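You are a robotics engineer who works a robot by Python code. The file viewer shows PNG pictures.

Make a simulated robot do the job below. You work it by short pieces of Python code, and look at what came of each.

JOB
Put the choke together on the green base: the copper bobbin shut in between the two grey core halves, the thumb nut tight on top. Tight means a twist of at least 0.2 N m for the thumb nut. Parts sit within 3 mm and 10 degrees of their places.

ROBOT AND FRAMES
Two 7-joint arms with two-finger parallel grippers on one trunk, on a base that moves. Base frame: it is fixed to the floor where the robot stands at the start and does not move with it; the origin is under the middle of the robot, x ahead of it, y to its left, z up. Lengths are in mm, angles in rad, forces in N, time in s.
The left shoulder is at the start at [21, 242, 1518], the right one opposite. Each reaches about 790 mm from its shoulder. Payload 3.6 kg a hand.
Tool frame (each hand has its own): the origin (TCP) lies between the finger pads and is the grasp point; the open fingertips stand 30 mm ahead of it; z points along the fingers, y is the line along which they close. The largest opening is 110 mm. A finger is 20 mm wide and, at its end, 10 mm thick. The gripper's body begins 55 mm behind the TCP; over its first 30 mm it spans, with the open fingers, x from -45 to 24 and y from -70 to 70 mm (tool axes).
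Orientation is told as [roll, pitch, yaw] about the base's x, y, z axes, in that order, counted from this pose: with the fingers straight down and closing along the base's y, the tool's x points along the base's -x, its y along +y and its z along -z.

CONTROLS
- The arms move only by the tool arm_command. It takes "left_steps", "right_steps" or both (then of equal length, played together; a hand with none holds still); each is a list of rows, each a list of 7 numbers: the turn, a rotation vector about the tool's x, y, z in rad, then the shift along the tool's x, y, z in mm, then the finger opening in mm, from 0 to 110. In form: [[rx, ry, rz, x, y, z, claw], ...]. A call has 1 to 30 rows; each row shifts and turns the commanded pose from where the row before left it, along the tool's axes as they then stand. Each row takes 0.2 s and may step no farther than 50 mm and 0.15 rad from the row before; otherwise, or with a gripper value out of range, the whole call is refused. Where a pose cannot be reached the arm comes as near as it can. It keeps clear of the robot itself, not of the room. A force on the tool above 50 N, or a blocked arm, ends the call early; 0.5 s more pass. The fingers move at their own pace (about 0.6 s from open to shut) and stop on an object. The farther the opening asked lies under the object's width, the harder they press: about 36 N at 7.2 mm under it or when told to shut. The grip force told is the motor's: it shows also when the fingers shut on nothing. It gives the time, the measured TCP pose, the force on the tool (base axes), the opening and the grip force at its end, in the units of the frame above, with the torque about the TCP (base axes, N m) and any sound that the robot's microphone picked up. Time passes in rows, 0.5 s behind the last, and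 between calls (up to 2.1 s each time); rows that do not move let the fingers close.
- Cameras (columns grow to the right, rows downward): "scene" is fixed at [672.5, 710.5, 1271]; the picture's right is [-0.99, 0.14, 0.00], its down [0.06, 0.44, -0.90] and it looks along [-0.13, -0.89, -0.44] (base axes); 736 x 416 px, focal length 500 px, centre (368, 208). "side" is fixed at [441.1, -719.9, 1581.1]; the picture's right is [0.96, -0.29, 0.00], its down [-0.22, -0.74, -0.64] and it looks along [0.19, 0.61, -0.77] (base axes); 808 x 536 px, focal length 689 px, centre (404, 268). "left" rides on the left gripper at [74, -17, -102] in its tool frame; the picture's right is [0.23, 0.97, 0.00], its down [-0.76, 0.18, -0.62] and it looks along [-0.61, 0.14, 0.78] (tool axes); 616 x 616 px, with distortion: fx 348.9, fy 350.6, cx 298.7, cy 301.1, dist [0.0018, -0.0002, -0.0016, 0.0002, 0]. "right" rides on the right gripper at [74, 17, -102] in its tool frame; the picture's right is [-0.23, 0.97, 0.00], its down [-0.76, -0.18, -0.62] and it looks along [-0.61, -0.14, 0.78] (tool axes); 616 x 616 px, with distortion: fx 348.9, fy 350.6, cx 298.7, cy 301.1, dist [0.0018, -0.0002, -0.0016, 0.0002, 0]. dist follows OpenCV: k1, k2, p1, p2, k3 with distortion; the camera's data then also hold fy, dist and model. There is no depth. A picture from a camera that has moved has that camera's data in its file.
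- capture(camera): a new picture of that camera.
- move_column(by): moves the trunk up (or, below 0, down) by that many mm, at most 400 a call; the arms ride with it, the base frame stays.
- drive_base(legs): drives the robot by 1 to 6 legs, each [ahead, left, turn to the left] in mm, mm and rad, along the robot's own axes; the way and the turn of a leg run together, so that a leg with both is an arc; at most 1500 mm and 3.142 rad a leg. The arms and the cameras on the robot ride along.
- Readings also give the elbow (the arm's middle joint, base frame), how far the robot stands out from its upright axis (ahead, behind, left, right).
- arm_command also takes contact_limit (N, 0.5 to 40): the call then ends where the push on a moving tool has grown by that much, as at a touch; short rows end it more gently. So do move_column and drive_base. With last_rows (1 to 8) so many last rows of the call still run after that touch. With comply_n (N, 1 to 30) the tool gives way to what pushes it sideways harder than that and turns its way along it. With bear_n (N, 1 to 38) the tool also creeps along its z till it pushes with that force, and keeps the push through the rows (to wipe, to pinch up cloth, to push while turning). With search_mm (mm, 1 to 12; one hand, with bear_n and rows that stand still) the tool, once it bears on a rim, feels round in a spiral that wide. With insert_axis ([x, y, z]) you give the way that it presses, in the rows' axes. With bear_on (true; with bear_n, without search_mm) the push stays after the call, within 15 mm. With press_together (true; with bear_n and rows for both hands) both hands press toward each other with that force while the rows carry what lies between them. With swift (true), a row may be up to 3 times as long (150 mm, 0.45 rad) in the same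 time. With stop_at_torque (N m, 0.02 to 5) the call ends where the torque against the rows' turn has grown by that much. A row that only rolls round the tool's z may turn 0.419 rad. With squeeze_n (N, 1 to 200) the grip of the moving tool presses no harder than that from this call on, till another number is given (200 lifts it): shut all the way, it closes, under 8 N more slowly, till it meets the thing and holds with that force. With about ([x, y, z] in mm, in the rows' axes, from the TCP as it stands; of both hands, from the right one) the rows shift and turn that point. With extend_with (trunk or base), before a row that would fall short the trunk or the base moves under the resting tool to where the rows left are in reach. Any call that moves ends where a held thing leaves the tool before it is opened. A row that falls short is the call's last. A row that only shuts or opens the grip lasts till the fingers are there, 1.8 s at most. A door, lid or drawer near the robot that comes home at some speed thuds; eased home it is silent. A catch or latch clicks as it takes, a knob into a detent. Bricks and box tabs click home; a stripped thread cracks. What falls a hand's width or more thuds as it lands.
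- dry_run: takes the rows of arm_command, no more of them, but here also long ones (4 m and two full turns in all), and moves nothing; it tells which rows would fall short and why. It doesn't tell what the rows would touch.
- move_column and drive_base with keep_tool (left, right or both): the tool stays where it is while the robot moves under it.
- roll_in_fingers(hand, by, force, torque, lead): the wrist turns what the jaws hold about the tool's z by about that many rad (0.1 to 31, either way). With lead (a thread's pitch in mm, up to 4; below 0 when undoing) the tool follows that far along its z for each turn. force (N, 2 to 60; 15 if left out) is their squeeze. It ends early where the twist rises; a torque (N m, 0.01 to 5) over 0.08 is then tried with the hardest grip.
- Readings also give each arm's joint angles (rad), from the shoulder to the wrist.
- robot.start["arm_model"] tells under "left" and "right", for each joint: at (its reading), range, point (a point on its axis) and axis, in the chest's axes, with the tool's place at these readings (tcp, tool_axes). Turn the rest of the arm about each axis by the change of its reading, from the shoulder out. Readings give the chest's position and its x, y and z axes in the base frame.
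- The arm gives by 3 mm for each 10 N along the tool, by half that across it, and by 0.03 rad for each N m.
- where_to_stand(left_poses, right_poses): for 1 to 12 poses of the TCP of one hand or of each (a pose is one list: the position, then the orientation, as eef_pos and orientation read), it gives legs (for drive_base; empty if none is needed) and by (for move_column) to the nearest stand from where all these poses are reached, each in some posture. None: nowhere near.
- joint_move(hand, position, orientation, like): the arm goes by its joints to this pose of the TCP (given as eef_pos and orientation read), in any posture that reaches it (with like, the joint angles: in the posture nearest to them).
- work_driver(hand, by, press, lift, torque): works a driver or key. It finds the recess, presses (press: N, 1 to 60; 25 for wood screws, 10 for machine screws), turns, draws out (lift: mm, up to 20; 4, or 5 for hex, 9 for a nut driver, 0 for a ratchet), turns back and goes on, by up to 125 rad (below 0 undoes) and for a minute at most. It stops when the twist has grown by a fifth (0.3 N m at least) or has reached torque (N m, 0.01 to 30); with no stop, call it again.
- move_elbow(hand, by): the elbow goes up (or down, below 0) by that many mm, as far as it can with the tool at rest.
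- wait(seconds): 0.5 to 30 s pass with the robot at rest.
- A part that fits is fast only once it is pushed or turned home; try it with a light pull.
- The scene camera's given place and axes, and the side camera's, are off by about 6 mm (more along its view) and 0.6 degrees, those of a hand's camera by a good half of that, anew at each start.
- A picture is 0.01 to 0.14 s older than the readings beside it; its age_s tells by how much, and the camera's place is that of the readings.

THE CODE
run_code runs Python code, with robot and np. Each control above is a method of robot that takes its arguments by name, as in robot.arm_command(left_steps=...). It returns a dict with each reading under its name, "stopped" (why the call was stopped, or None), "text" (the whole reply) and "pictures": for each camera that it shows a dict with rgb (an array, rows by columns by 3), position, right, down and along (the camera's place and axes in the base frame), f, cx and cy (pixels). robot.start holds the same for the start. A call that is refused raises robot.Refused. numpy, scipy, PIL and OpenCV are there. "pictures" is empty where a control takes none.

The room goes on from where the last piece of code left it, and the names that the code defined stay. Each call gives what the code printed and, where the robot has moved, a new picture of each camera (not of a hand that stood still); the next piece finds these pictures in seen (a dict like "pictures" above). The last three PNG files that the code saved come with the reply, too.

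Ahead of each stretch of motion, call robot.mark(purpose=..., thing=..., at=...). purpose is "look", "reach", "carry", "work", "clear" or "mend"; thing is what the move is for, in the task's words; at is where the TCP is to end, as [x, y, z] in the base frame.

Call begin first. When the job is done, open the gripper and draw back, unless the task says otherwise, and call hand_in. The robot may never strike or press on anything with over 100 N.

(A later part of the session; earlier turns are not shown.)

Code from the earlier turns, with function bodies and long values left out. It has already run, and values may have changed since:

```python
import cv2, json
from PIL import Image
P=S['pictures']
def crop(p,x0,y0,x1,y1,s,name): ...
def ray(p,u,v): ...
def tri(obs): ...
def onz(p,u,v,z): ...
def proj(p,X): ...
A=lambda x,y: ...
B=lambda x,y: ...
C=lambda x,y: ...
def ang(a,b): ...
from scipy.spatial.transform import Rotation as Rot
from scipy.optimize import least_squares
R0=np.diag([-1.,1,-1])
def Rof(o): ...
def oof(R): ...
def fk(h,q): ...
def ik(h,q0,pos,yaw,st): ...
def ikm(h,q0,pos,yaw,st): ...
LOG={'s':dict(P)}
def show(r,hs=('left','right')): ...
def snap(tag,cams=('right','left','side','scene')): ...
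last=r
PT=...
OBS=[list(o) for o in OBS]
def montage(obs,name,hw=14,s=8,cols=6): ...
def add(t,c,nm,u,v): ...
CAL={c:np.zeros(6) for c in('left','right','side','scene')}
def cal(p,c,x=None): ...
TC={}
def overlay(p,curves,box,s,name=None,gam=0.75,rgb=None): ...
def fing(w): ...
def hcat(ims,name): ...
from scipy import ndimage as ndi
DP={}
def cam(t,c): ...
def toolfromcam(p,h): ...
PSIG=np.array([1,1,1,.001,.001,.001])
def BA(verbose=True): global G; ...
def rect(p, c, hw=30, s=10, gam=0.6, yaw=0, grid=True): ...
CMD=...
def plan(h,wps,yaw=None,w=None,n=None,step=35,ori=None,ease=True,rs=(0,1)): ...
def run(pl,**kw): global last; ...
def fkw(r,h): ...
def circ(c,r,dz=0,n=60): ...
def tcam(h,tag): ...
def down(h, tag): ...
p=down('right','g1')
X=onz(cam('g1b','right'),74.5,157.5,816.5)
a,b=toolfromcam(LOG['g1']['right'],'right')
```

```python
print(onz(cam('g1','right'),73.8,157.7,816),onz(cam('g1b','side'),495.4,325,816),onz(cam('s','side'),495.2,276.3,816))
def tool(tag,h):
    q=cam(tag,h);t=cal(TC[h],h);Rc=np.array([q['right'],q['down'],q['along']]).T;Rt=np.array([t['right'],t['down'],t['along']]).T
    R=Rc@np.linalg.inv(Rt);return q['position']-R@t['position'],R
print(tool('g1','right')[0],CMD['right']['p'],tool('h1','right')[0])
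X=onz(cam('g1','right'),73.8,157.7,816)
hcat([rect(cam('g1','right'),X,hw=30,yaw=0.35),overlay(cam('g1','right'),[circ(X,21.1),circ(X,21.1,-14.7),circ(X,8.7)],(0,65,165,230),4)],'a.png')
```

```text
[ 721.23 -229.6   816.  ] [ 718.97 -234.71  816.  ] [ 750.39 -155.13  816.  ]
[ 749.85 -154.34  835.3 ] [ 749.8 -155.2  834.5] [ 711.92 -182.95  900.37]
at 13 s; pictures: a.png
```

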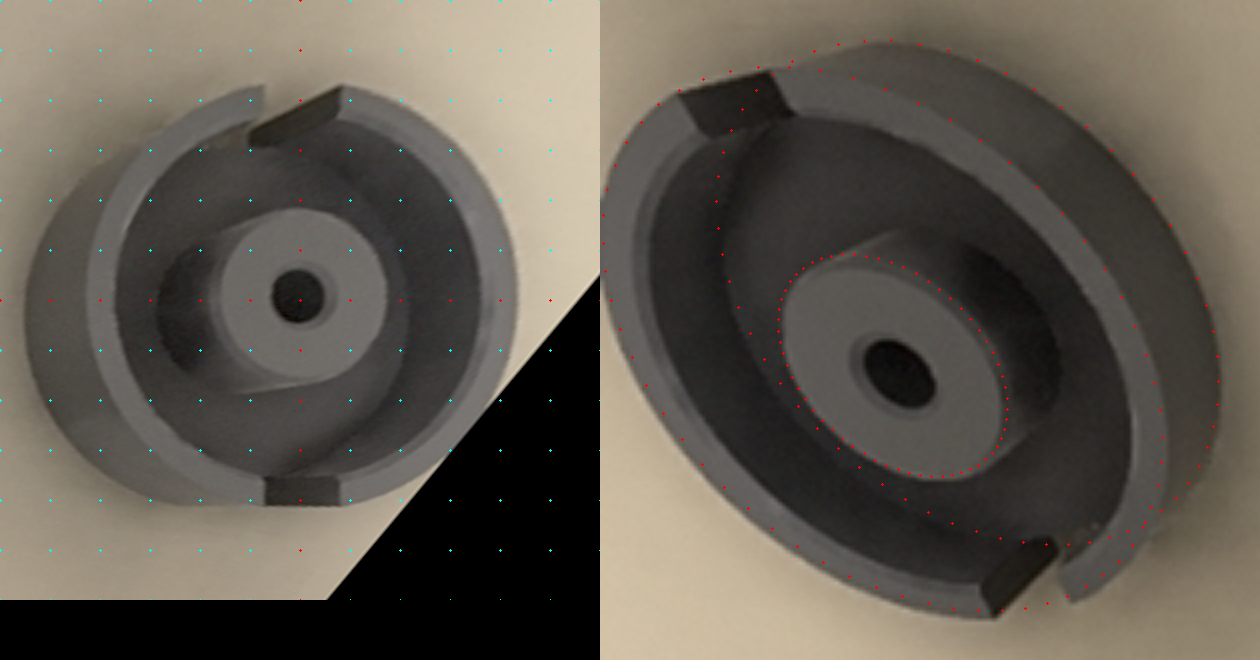

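```python
print([(t,c,LOG[t][c]['age_s']) for t in('g1','g1b') for c in LOG[t]])
r=robot.wait(seconds=0.5);show(r,['right']);snap('g1c')
hcat([overlay(LOG[t]['side'],[],(465,300,525,360),7) for t in('g1b','g1c')],'a.png')
hcat([overlay(LOG[t]['right'],[],(0,50,165,230),4) for t in('g1b','g1c')],'b.png')
```

```text
[('g1', 'right', 0.102), ('g1b', 'right', 0.102), ('g1b', 'left', 0.087), ('g1b', 'side', 0.078), ('g1b', 'scene', 0.08)]
stopped: None t 13.4
right [749.5, -155.2, 834.9] [-0.004, -0.002, 0.374] [-0.7, 0.6, -0.2] [0.0, 0.02, 0.02] 62.0 0.0 [0.621, -0.202, -0.075, 1.021, 2.377, 1.937, 2.276]
  robot x, y, heading [237.3, -13.2, -0.032]
  chest position [264.3, -13.6, 1294.2]
at 13 s; pictures: scene, side, a.png, b.png
```

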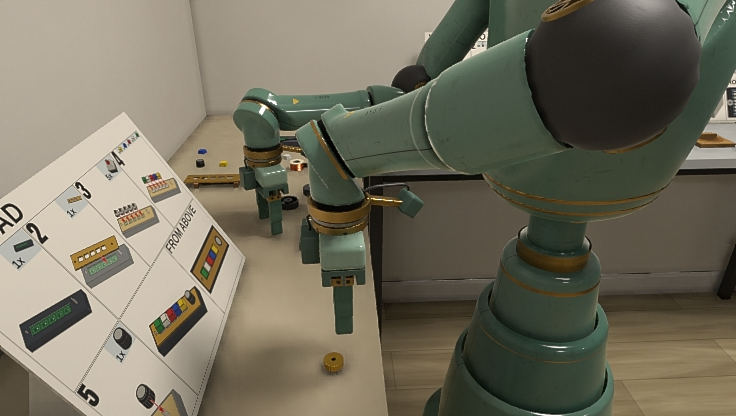

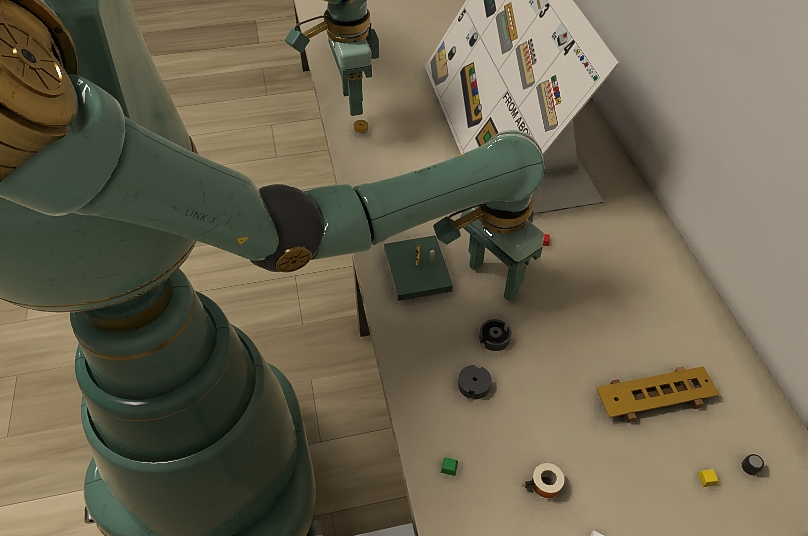

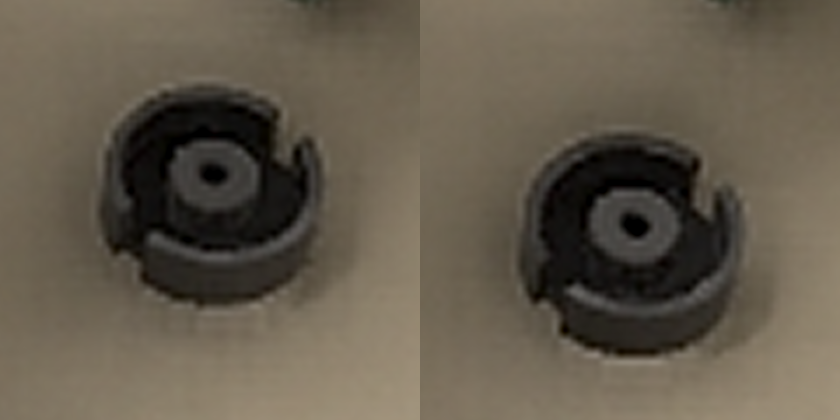

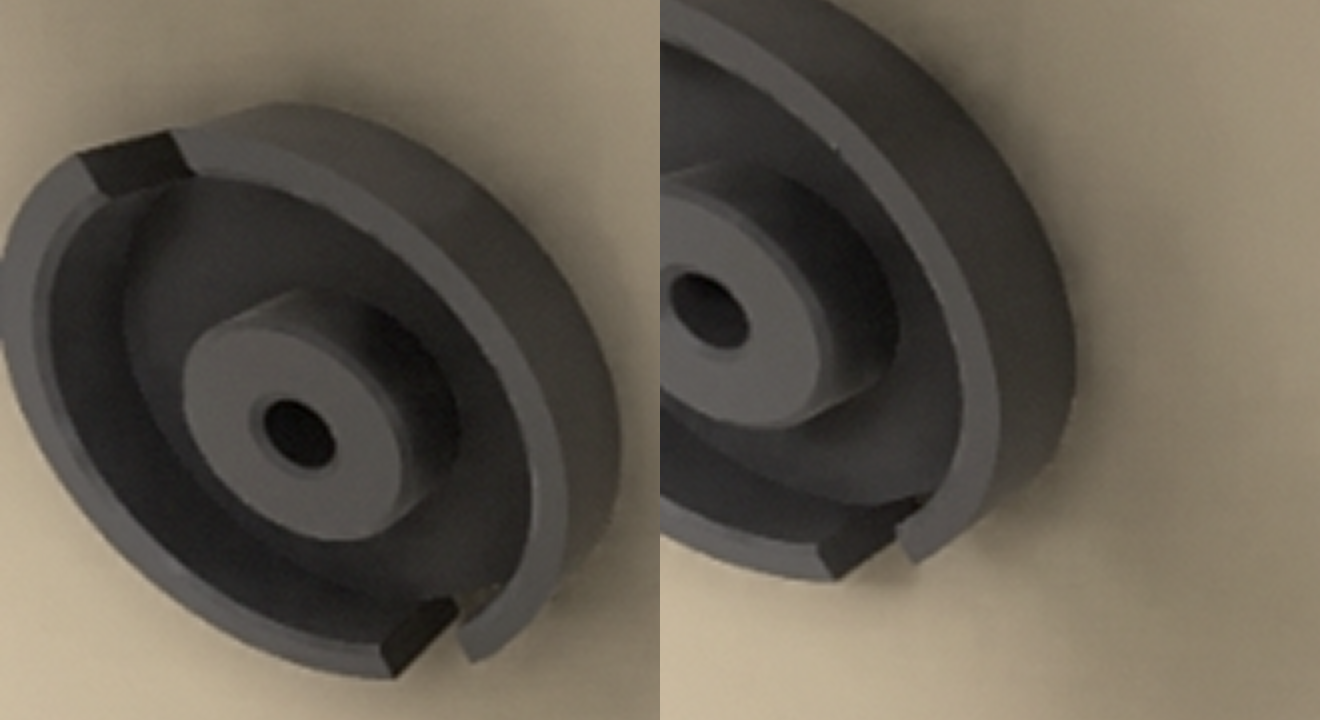

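```python
OBS[:]=[o for o in OBS if o[2]!='low2']
print(LOG['g1c']['right']['position'],LOG['g1']['right']['position'])
q=cam('g1','right');q['rgb']=LOG['g1c']['right']['rgb']
X=onz(q,46/4,50+314/4,816);print(X,onz(cam('g1c','side'),465+214/7,300+225/7,816))
hcat([rect(q,X,hw=30,yaw=0.35),rect(cam('g1c','side'),X,hw=30,yaw=0.35)],'a.png')
```

```text
[ 675.8 -164.9  935.9] [ 675.9 -164.8  935.9]
[ 715.01 -246.65  816.  ] [ 714.83 -245.7   816.  ]
at 13 s; pictures: a.png
```

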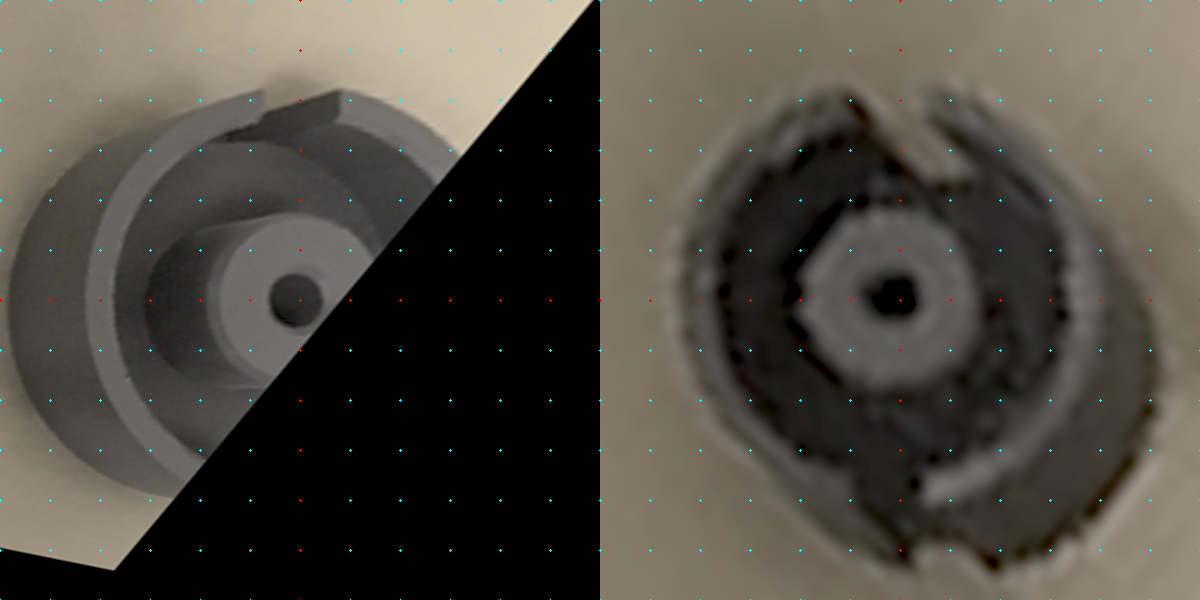

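```python
robot.mark(purpose='reach',thing='lower grey core half',at=[715,-246.7,834])
r=run({'right':plan('right',[[746,-165,860],[733,-201,870],[716,-244,861],[715,-246.7,834]],0.35,62,n=10)});snap('g2',('right','side'))
p=down('right','g2')
hcat([rect(p,[0,0,-18.5],hw=35),overlay(p,[circ([0,0,-18.5],21.1),circ([0,0,-18.5],21.1,-14.7),circ([0,0,-18.5],8.7)],(225,185,365,325),5)],'a.png')
```

```text
right cmd [ 715.  -246.7  834. ] read-cmd [ 2.2 -1.3 -0.8] ori [ 2.  1. -2.]
stopped: None t 15.7
right [717.2, -248.0, 833.2] [0.002, 0.001, 0.348] [0.6, 0.5, -0.8] [-0.04, 0.02, 0.01] 62.0 0.0 [0.478, -0.024, -0.04, 1.281, 2.426, 2.089, 2.098]
  right joints allow a turn about the tool's z of [1.047, -5.411]
  robot x, y, heading [237.3, -13.2, -0.032]
  chest position [264.3, -13.6, 1294.4]
at 16 s; pictures: scene, right, side, a.png
```

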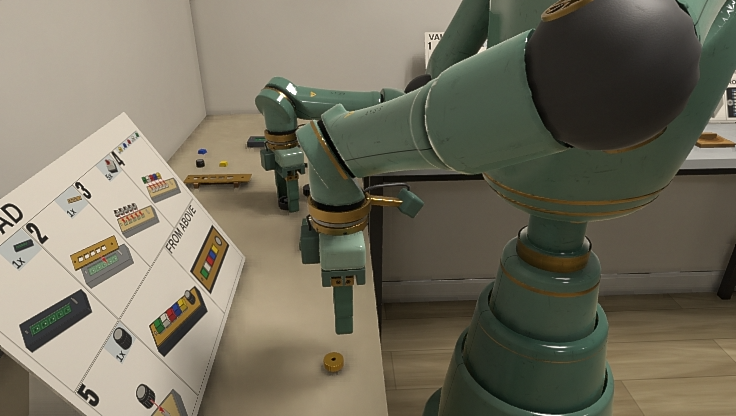

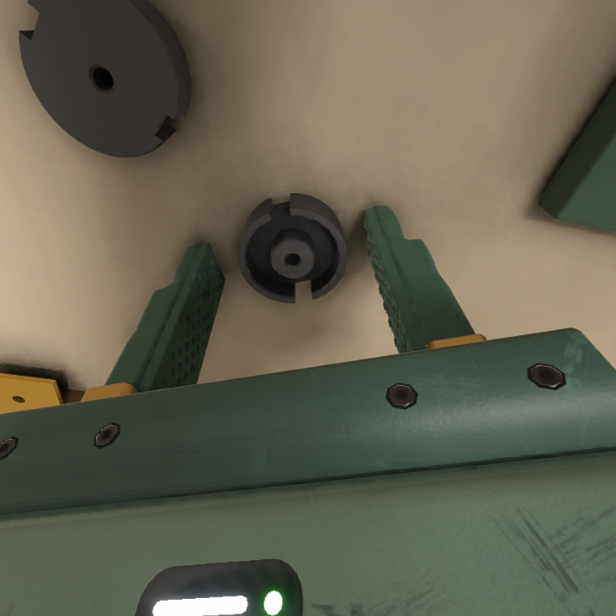

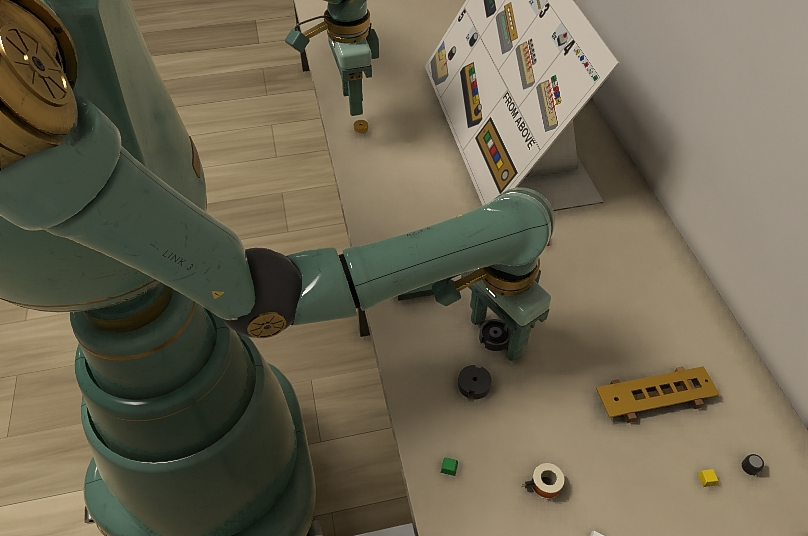

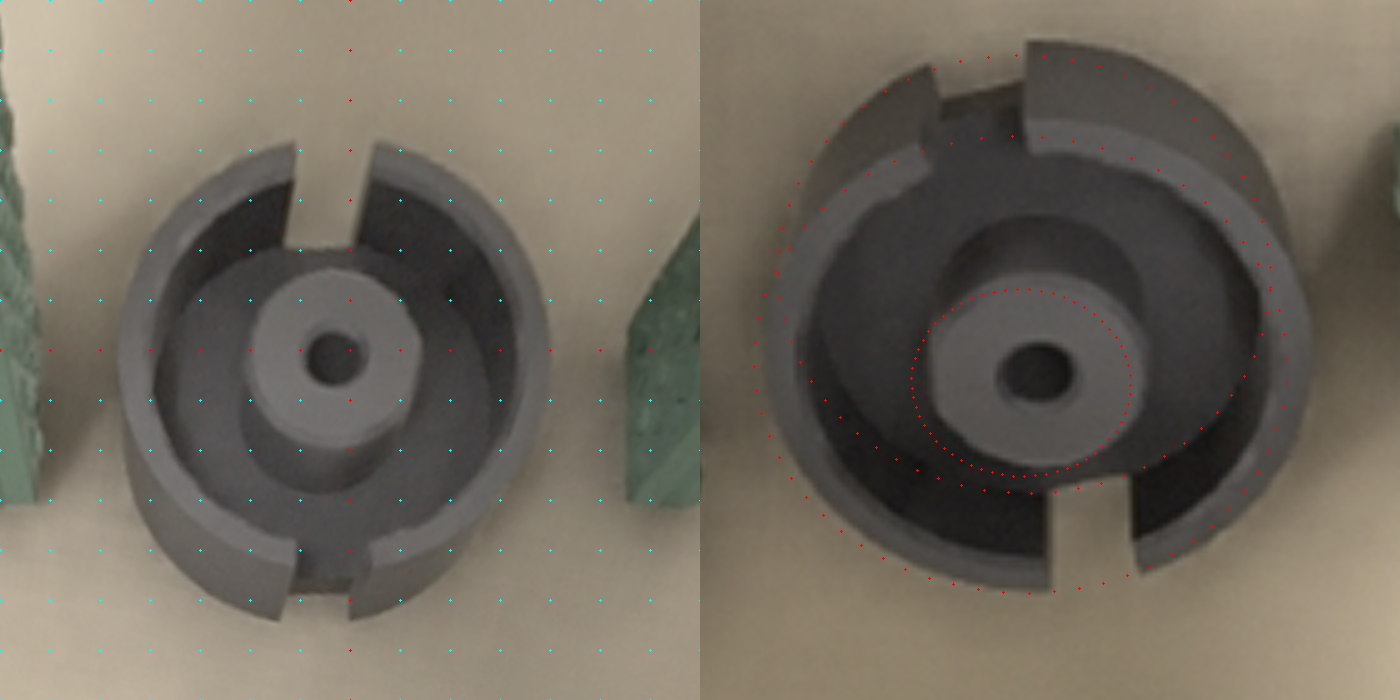

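```python
def grip(h,w,**kw):
    c=dict(CMD[h]);c['w']=w
    return run({h:([[0,0,0,0,0,0,float(w)]],c)},**kw)
r=grip('right',0,squeeze_n=20);snap('g3',('right',))
p=down('right','g3')
hcat([rect(p,[0,0,-17.5],hw=35),overlay(p,[circ([0,0,-17.5],21.2),circ([0,0,-17.5],21.2,-14.7),circ([0,0,-17.5],8.7)],(225,185,365,325),5)],'a.png')
```

```text
right cmd [ 715.  -246.7  834. ] read-cmd [ 2.2 -1.5 -0.7] ori [ 4.  1. -2.]
stopped: None t 17.1
right [717.2, -248.2, 833.3] [0.004, 0.001, 0.348] [0.5, -0.4, 2.1] [0.01, 0.0, -0.02] 41.2 18.2 [0.478, -0.024, -0.038, 1.281, 2.424, 2.091, 2.098]
  right joints allow a turn about the tool's z of [1.047, -5.411]
  robot x, y, heading [237.3, -13.2, -0.032]
  chest position [264.3, -13.6, 1294.4]
at 17 s; pictures: scene, right, side, a.png
```

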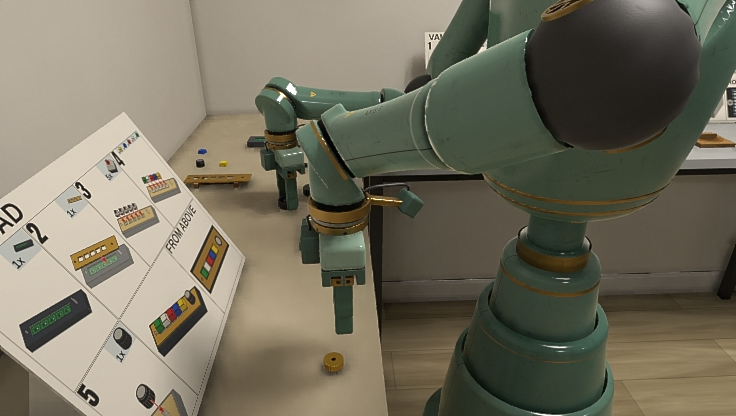

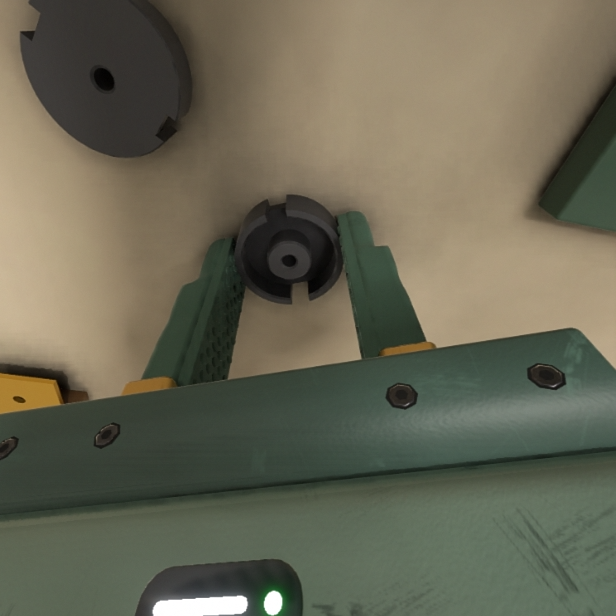

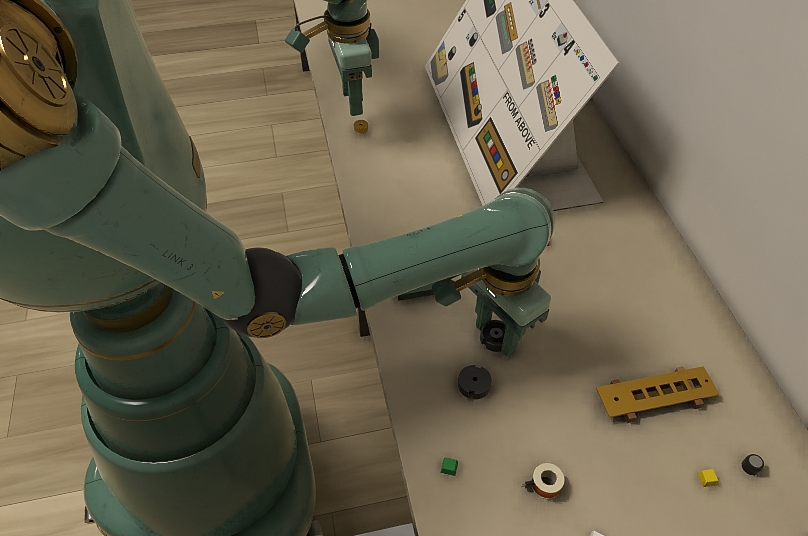

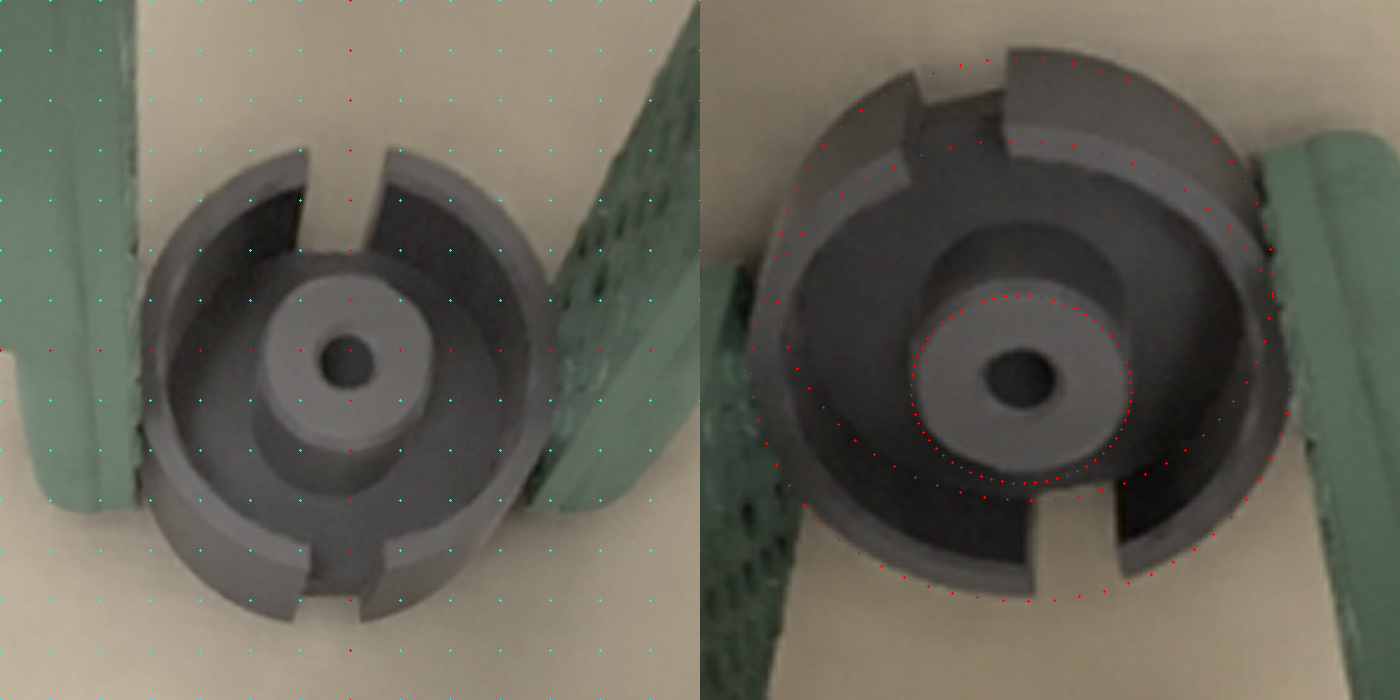

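```python
BY=-0.0745
robot.mark(purpose='carry',thing='lower grey core half',at=[650.9,-102.3,849.5])
r=run({'right':plan('right',[[713,-242,862],[695,-190,890],[672,-131,895]],BY,0,n=9,rs=(0.1,1))});snap('a1',('right','side'))
q=cam('a1','right');print({n:proj(q,PT[n])[0] for n in('studtop','keytop','c1','c2','c3','c4')})
crop(q,225,110,425,320,5,'a.png')
```

```text
right cmd [ 672. -131.  895.] read-cmd [-0.8  0.7 -0.1] ori [0.  1.  2.5]
stopped: None t 19.3
right [671.2, -130.3, 894.9] [0.0, 0.001, -0.072] [0.5, 0.6, 0.1] [-0.02, 0.03, -0.01] 41.2 17.9 [0.387, -0.169, -0.262, 1.58, 2.077, 2.503, 2.47]
  right joints allow a turn about the tool's z of [0.0, -6.109]
  robot x, y, heading [237.3, -13.2, -0.032]
  chest position [264.2, -13.4, 1294.4]
{'studtop': array([340.82, 168.8 ]), 'keytop': array([344.8 , 204.47]), 'c1': array([443.62,   3.27]), 'c2': array([438.29, 197.44]), 'c3': array([258.01, 235.06]), 'c4': array([204.34,  71.41])}
at 19 s; pictures: scene, right, side, a.png
```

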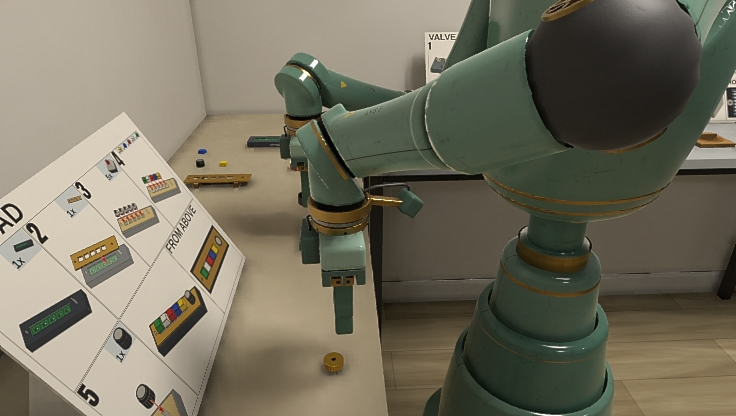

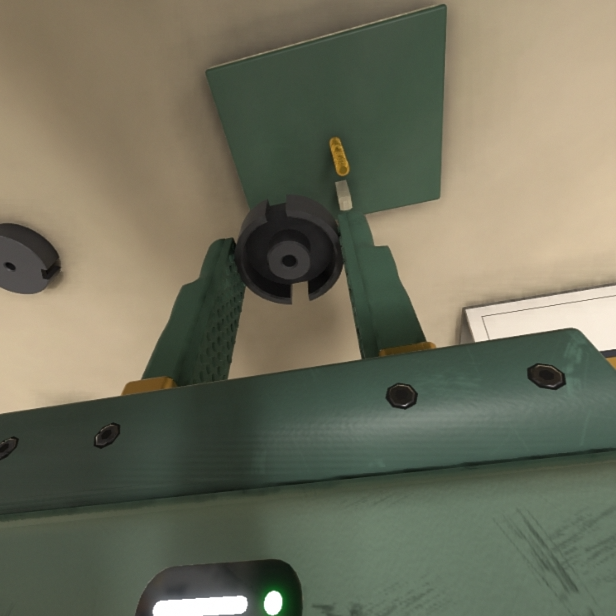

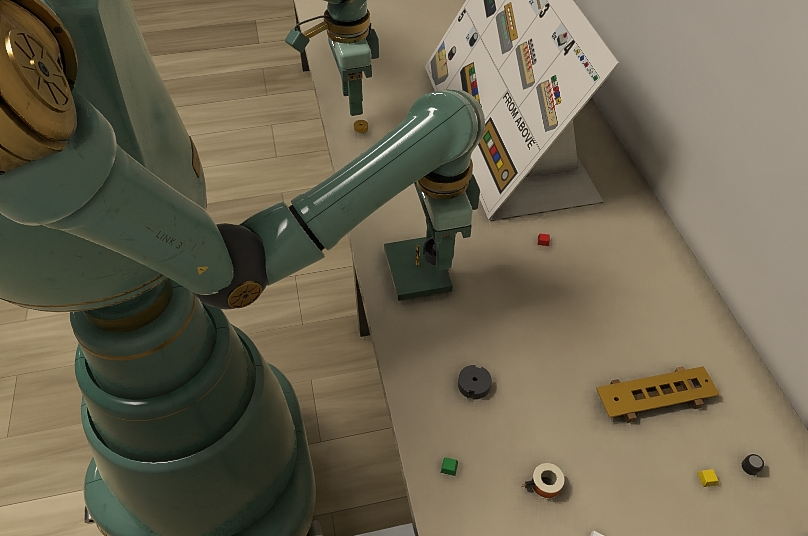

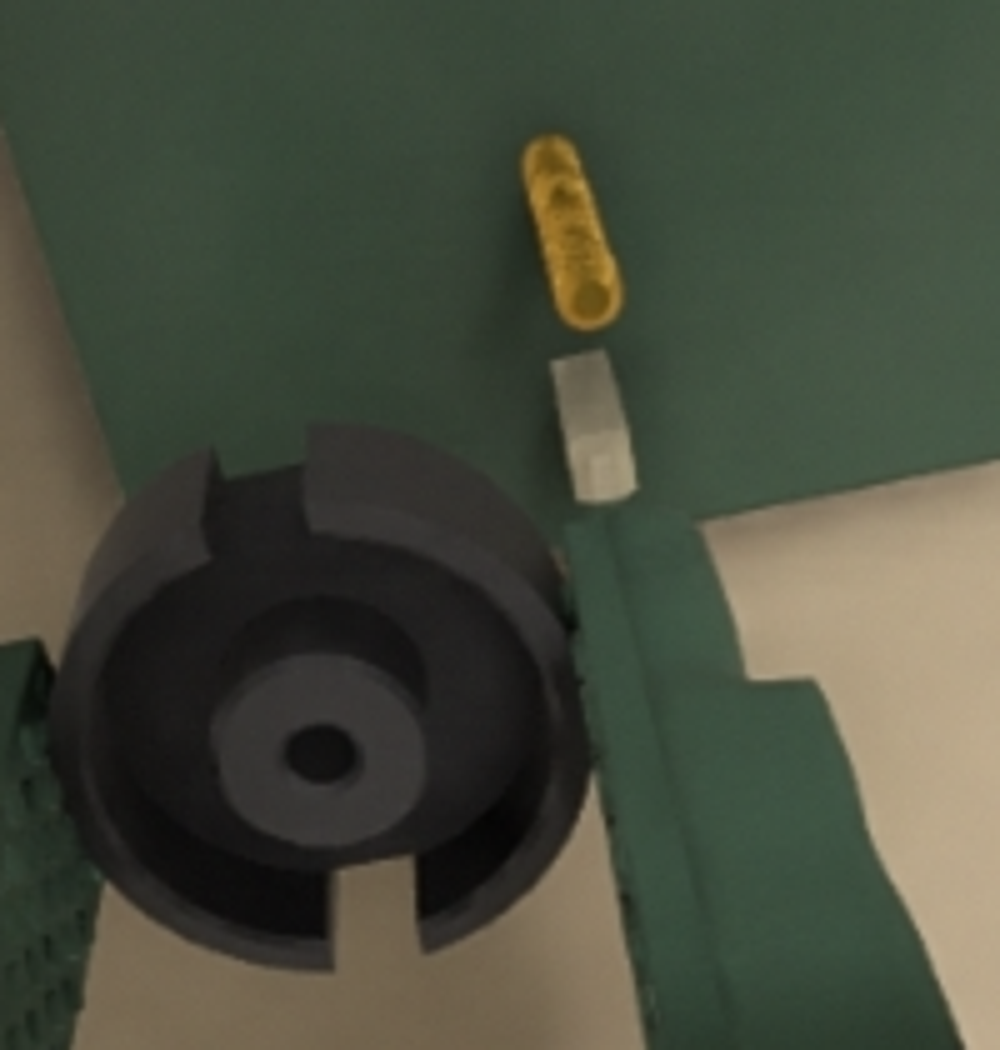

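```python
new=[['a1','right','studtop',342.8,169.8],['a1','right','keytop',346.2,205.3],['a1','right','c1',446,6],['a1','right','c2',440,198.5],['a1','right','c4',206.5,71.5],['a1','right','up',10,266],
['g2','right','up',101.5,78],['g2','right','c3',557,220],['g2','right','low2',292.5,259.5],['g3','right','up',103,78.5],['g3','right','c3',558,220],['g3','right','x',289.3,260.5]]
montage(new,'a.png',hw=16,s=10,cols=4)
from scipy.ndimage import map_coordinates
def edges(p,pts,nrm,sign=0,rng=3.5,ch=None,minq=2):
    g=p['rgb'].astype(float);g=g.mean(2) if ch is None else g@np.array(ch)
    uv=proj(p,pts);tg=proj(p,pts+0.05*nrm[1])-uv;tg/=np.linalg.norm(tg,axis=1)[:,None];n=np.stack([tg[:,1],-tg[:,0]],1)
    n*=np.sign(((proj(p,pts+0.05*nrm[0])-uv)*n).sum(1))[:,None]
    s=np.arange(-rng,rng+.01,.1);out=[];ok=[]
    for a,b,t in zip(uv,n,tg):
        pr=np.mean([map_coordinates(g,[a[1]+s*b[1]+k*t[1]-.5,a[0]+s*b[0]+k*t[0]-.5],order=1,mode='nearest') for k in(-1,0,1)],0)
        d=ndi.gaussian_filter1d(pr,7,order=1,mode='nearest')*10;d=np.abs(d) if sign==0 else sign*d;i=d.argmax()
        out.append(a+s[i]*b);ok.append(d[i]>minq and 3<i<len(s)-4)
    return np.array(out),n,np.array(ok)
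def fitcirc(p,c0,specs,free=(0,1,2),fr=False,it=3,ch=None):
    # specs: (radius, dz, [(a0,a1) deg], sign)
    c=np.array(c0,float);dr=np.zeros(len(specs))
    for k in range(it):
        E=[]
        for j,(r,dz,ars,sg) in enumerate(specs):
            t=np.radians(np.concatenate([np.arange(a,b,3.) for a,b in ars]));e=np.stack([np.cos(t),np.sin(t),0*t],1);tn=np.stack([-np.sin(t),np.cos(t),0*t],1)
            uv,n,ok=edges(p,c+(r+dr[j])*e+[0,0,dz],(e,tn),sg,rng=4.5 if k==0 else 2.5,ch=ch);E.append((r,dz,e[ok],uv[ok],n[ok]))
        def f(x):
            cc=c.copy();cc[list(free)]=x[:len(free)];d=x[len(free):] if fr else dr
            return np.concatenate([((proj(p,cc+(r+d[j])*e+[0,0,dz])-uv)*n).sum(1) for j,(r,dz,e,uv,n) in enumerate(E) if len(e)])
        s=least_squares(f,np.r_[c[list(free)],dr if fr else []],loss='soft_l1',f_scale=.3);c[list(free)]=s.x[:len(free)]
        if fr: dr=s.x[len(free):]
    return c,[round(float(sp[0]+d),2) for sp,d in zip(specs,dr)],round(float(np.sqrt((s.fun**2).mean())),2),len(s.fun)
sp=[(21.2,0,[(-70,-14),(14,70)],1),(21.2,-14.7,[(115,166),(194,245)],1)]
for t in('g2','g3','a1'): print(t,fitcirc(down('right',t),[-.9,.2,-17.5],sp),fitcirc(down('right',t),[-.9,.2,-17.5],sp[:1]))
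print(fitcirc(down('right','g2'),[-.9,1.4,-17.5],[(21.2,0,[(-95,-14),(14,95)],1)]))
print('h1',fitcirc(cam('h1','right'),PT['low'],[(21.2,0,[(-70,7),(35,110)],1)],free=(0,1),fr=True))
print('c1',fitcirc(cam('c1','right'),PT['up'],[(21.2,0,[(-90,40),(70,95)],1),(21.2,0,[(120,215)],-1)],free=(0,1),fr=True))
```

```text
g2 (array([ -1.52,   1.85, -16.48]), [21.2, 21.2], 0.17, 72) (array([ -1.86,   1.91, -16.08]), [21.2], 0.11, 38)
g3 (array([ -1.31,   0.37, -16.44]), [21.2, 21.2], 0.37, 72) (array([ -1.37,   0.36, -16.36]), [21.2], 0.08, 38)
a1 (array([ -1.37,   0.33, -16.44]), [21.2, 21.2], 0.16, 64) (array([ -1.22,   0.31, -16.61]), [21.2], 0.1, 38)
(array([ -1.84,   1.91, -16.11]), [21.2], 0.11, 49)
h1 (array([ 751.04, -155.  ,  816.03]), [21.29], 0.06, 51)
c1 (array([ 662.8 , -305.34,  815.99]), [21.18, 21.0], 0.17, 85)
at 19 s; pictures: a.png
```

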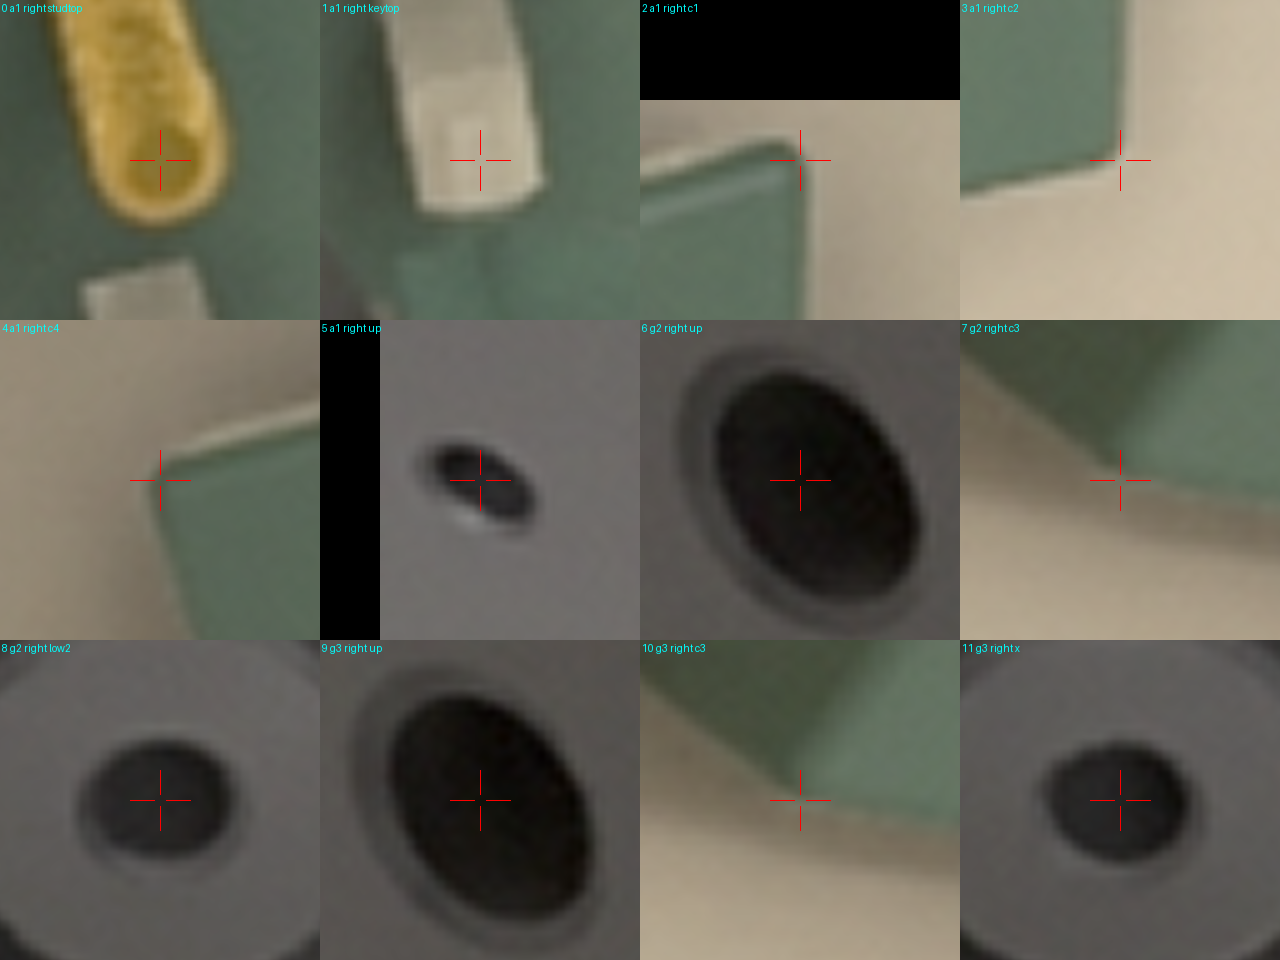

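```python
for o,(a,b) in zip(new[:8],[(.2,.4),(0,.5),(-.5,0),(0,.2),(-.3,-.3),(-.2,.7),(0,.8),(-1.2,-1.2)]): o[3]+=a;o[4]+=b;OBS.append(o)
BA(False)
tp,tR=tool('a1','right');print(tp,oof(tR),CMD['right']['p'],'g2',tool('g2','right')[0])
hold=np.array([-1.3,.32,-16.5])
def held(tag,h,v): tp,tR=tool(tag,h);return tp+tR@R0@np.array(v)
hb=held('a1','right',hold+[0,0,-14.7]);print(hb,PT['studtop']-hb)
hcat([rect(cam('a1','right'),held('a1','right',hold),yaw=BY),rect(cam('a1','right'),[*PT['studtop'][:2],PT['c1'][2]],yaw=BY)],'a.png')
```

```text
left [ 0.84 -0.79 -1.32] [0.1 0.1 0.4] [0.24 0.44 1.07]
right [ 3.54 -1.09  2.87] [-0.24  0.3  -0.25] [0.28 0.43 1.04]
side [-1.24 -4.62  3.42] [ 0.24  0.15 -0.05] [3.47 3.38 2.81]
scene [ 1.21  4.06 -5.  ] [-0.26 -0.75 -0.34] [2.72 2.99 3.75]
bob [ 696.23 -454.42  820.72] [0.95 0.86 1.45]
c1 [614.72 -49.8  817.07] [0.69 0.45 1.18]
c2 [693.35 -55.38 817.08] [0.76 0.47 1.18]
c3 [ 686.01 -154.03  817.09] [0.72 0.42 1.18]
c4 [ 607.15 -147.77  817.06] [0.69 0.45 1.18]
keytop [ 671.69 -103.5   841.28] [0.7  0.39 1.15]
low [ 750.49 -155.25  816.24] [0.8  0.43 1.2 ]
nut [653.13 234.   816.13] [0.83 0.74 1.35]
studtop [ 650.11 -101.96  856.55] [0.67 0.38 1.13]
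up [ 662.5  -305.18  816.25] [0.72 0.51 1.2 ]
G [  9.89  56.78  29.91  23.81  25.69 -65.7   23.85  46.82 -65.72]
rms 0.48879474264697287
[ 672.34 -130.43  894.24] [-0.    0.   -0.07] [ 672. -131.  895.] g2 [ 717.26 -246.18  832.87]
[ 671.05 -130.02  863.04] [-20.94  28.06  -6.49]
at 19 s; pictures: a.png
```

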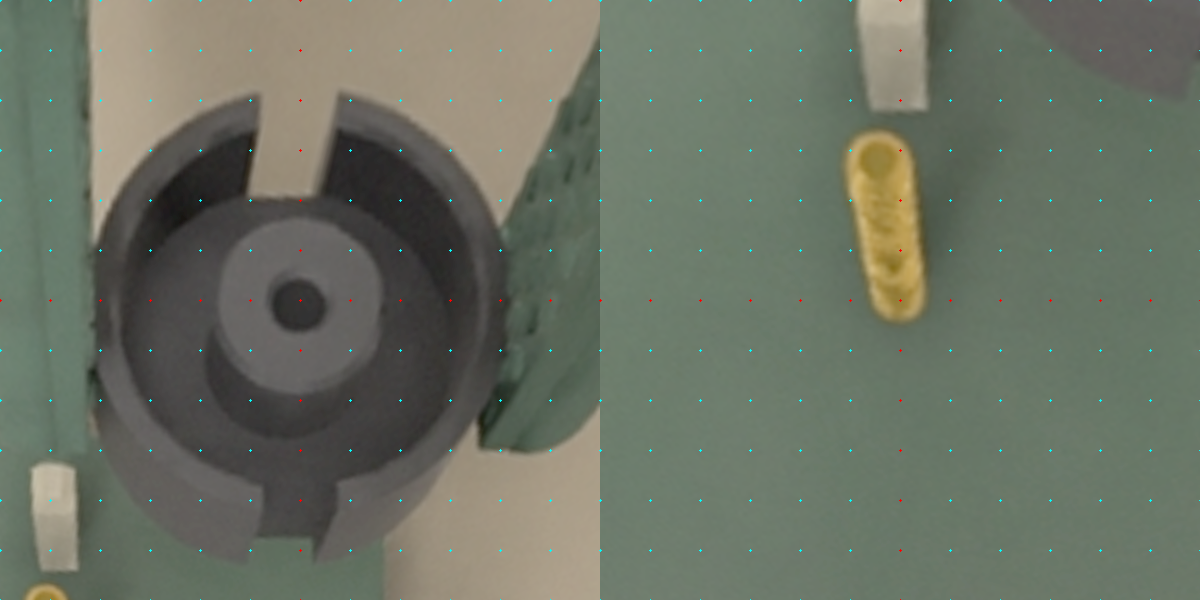

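```python
def baseedges(q,segs,rng=5):
    cen=np.mean([PT[k] for k in('c1','c2','c3','c4')],0);E=[]
    for a,b,t0,t1 in segs:
        t=np.linspace(t0,t1,30)[:,None];d=PT[b]-PT[a];X=PT[a]+t*d;d=d/np.linalg.norm(d);o=(PT[a]+PT[b])/2-cen;o-=d*(o@d);o/=np.linalg.norm(o)
        uv,n,ok=edges(q,X,(o,d),1,rng=rng,ch=(1,0,0),minq=6);E.append((a+b,t[ok,0],X[ok],o,uv[ok],n[ok]))
    return E
SEG=[('c1','c2',.05,.95),('c4','c3',.05,.6),('c4','c1',.05,.95),('c2','c3',.03,.33)]
q=cam('a1','right');EO={}
for k,t,X,o,uv,n in baseedges(q,SEG):
    off=np.array([(onz(q,*u,X[0,2])-x)@o for u,x in zip(uv,X)]);EO[k]=np.polyfit(t,off,1) if np.ptp(t)>.5 else np.array([0,np.median(off)]);print(k,len(t),EO[k],(off-np.polyval(EO[k],t)).std())
def locate(tag,h,segs=None):
    segs=segs or [('c1','c2',.05,.95),('c4','c3',.05,.95),('c4','c1',.05,.95),('c2','c3',.03,.97)]
    DP[tag,h]=np.zeros(6)
    for rng in(8,4,2.5):
        E=baseedges(cam(tag,h),segs,rng)
        def f(x):
            q=cal(LOG[tag][h],h,CAL[h]+x)
            return np.r_[np.concatenate([((proj(q,X+np.polyval(EO[k],t)[:,None]*o)-uv)*n).sum(1)/.6 for k,t,X,o,uv,n in E if len(t)]),x/PSIG]
        s=least_squares(f,DP[tag,h],x_scale=PSIG,loss='soft_l1');DP[tag,h]=s.x
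    tp,tR=tool(tag,h);print('located',tp,oof(tR)*1000,'minus cmd',tp-CMD[h]['p'],[(e[0],len(e[1])) for e in E],'rms px',round(float(np.sqrt((s.fun[:-6]**2).mean())*.6),2))
    return tp,tR
r=run({'right':plan('right',[CMD['right']['p']+[-20.9,28.1,-3]],BY,0,n=4)});snap('a2',('right','side'))
locate('a2','right');hb=held('a2','right',hold+[0,0,-14.7]);print(hb,PT['studtop']-hb)
```

```text
c1c2 30 [-0.35  0.52] 0.036785428511757326
c4c3 30 [-0.26  0.57] 0.07237481572132919
c4c1 30 [0.09 0.5 ] 0.015922788260041513
c2c3 30 [0.   0.18] 0.05264918781113187
right cmd [ 651.1 -102.9  892. ] read-cmd [ 1.  -0.3 -1.8] ori [0.  1.  2.5]
stopped: None t 20.5
right [652.1, -103.2, 890.2] [0.0, 0.001, -0.072] [-0.7, 0.4, -0.3] [-0.01, 0.0, 0.0] 41.2 18.2 [0.361, -0.133, -0.394, 1.62, 2.135, 2.52, 2.595]
  right joints allow a turn about the tool's z of [0.0, -6.109]
  robot x, y, heading [237.3, -13.2, -0.032]
  chest position [264.0, -14.7, 1291.8]
located [ 652.02 -102.87  890.56] [ -1.53  -0.23 -69.46] minus cmd [ 0.92  0.03 -1.44] [('c1c2', 30), ('c4c3', 21), ('c4c1', 30), ('c2c3', 2)] rms px 0.29
[ 650.75 -102.51  859.36] [-0.64  0.55 -2.81]
at 21 s; pictures: scene, right, side
```

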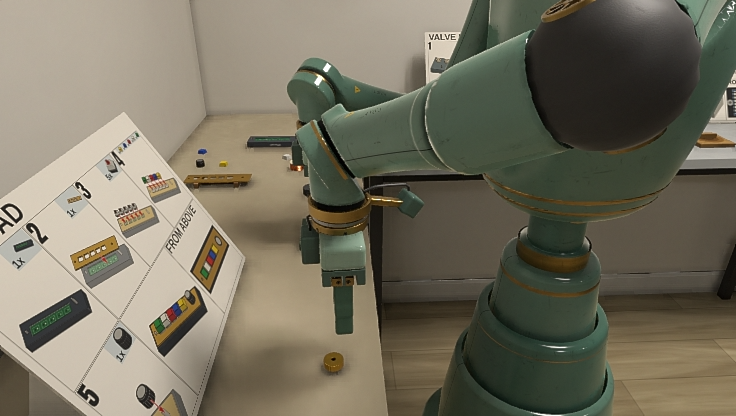

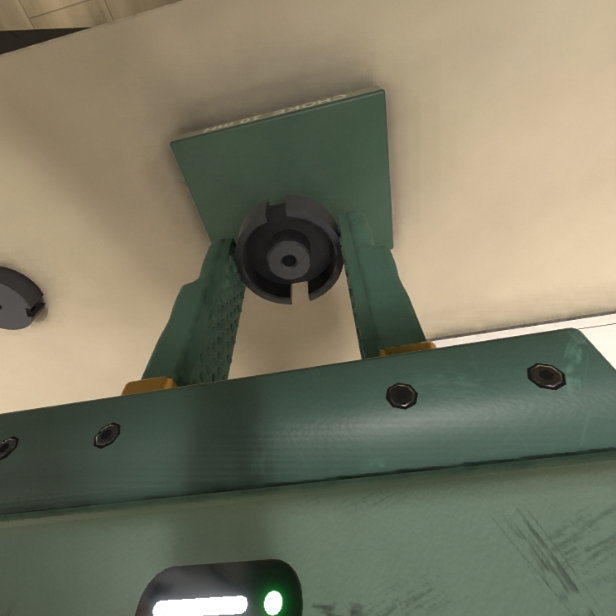

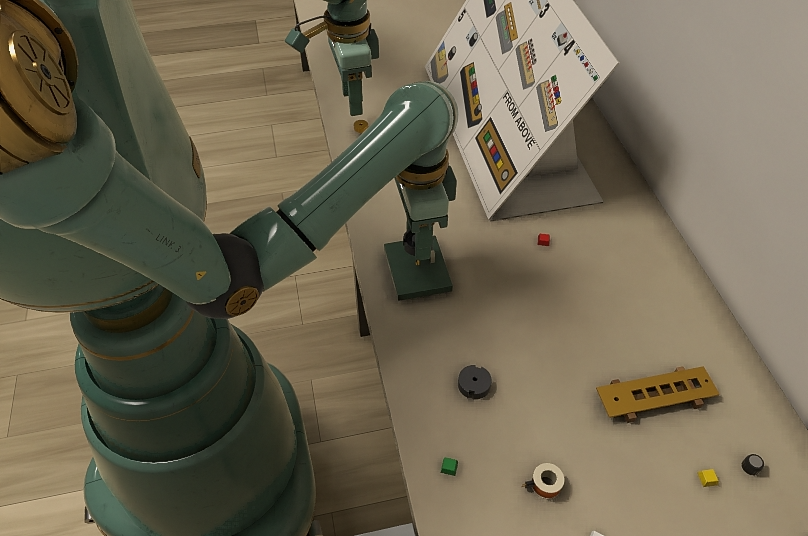

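```python
def rowsto(h,pts,w=None,yaw=None):
    c=CMD[h];p=c['p'];R=c['R'];rows=[];w=c['w'] if w is None else w
    for i,a in enumerate(pts):
        R2=R if yaw is None else Rof([0,0,yaw if np.isscalar(yaw) else yaw[i]])
        a=np.array(a,float);rows.append([*map(float,Rot.from_matrix(R.T@R2).as_rotvec()),*map(float,R.T@(a-p)),float(w)]);p=a;R=R2
    return rows,dict(p=p,R=R,w=w)
p0=CMD['right']['p']+[-.6,.55,0]
r=run({'right':rowsto('right',[p0+[0,0,-d] for d in(1,3,5,7.5,11,15,18,21,25,30,35,39,41,42.5)],yaw=BY-0.003)},contact_limit=6);snap('a3',('right','side'))
locate('a3','right');print(fitcirc(down('right','a3'),hold,sp))
crop(LOG['a3']['right'],215,180,365,330,6,'a.png')
```

```text
right cmd [ 650.5  -102.35  849.5 ] read-cmd [ 0.1  -0.45 -0.  ] ori [ 0.   1.  -2.5]
stopped: None t 23.8
right [650.6, -102.8, 849.5] [0.0, 0.001, -0.08] [0.5, 0.9, -1.0] [0.01, -0.03, -0.01] 41.2 18.0 [0.335, -0.124, -0.396, 1.51, 2.314, 2.265, 2.784]
  right joints allow a turn about the tool's z of [0.0, -6.109]
  robot x, y, heading [237.3, -13.2, -0.032]
  chest position [263.8, -15.0, 1292.2]
located [ 651.45 -102.55  848.99] [ -0.51   0.73 -77.12] minus cmd [ 0.95 -0.2  -0.51] [('c1c2', 30), ('c4c3', 19), ('c4c1', 30), ('c2c3', 18)] rms px 0.13
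(array([ -1.31,   2.23, -18.03]), [21.2, 21.2], 0.96, 32)
at 24 s; pictures: scene, right, side, a.png
```

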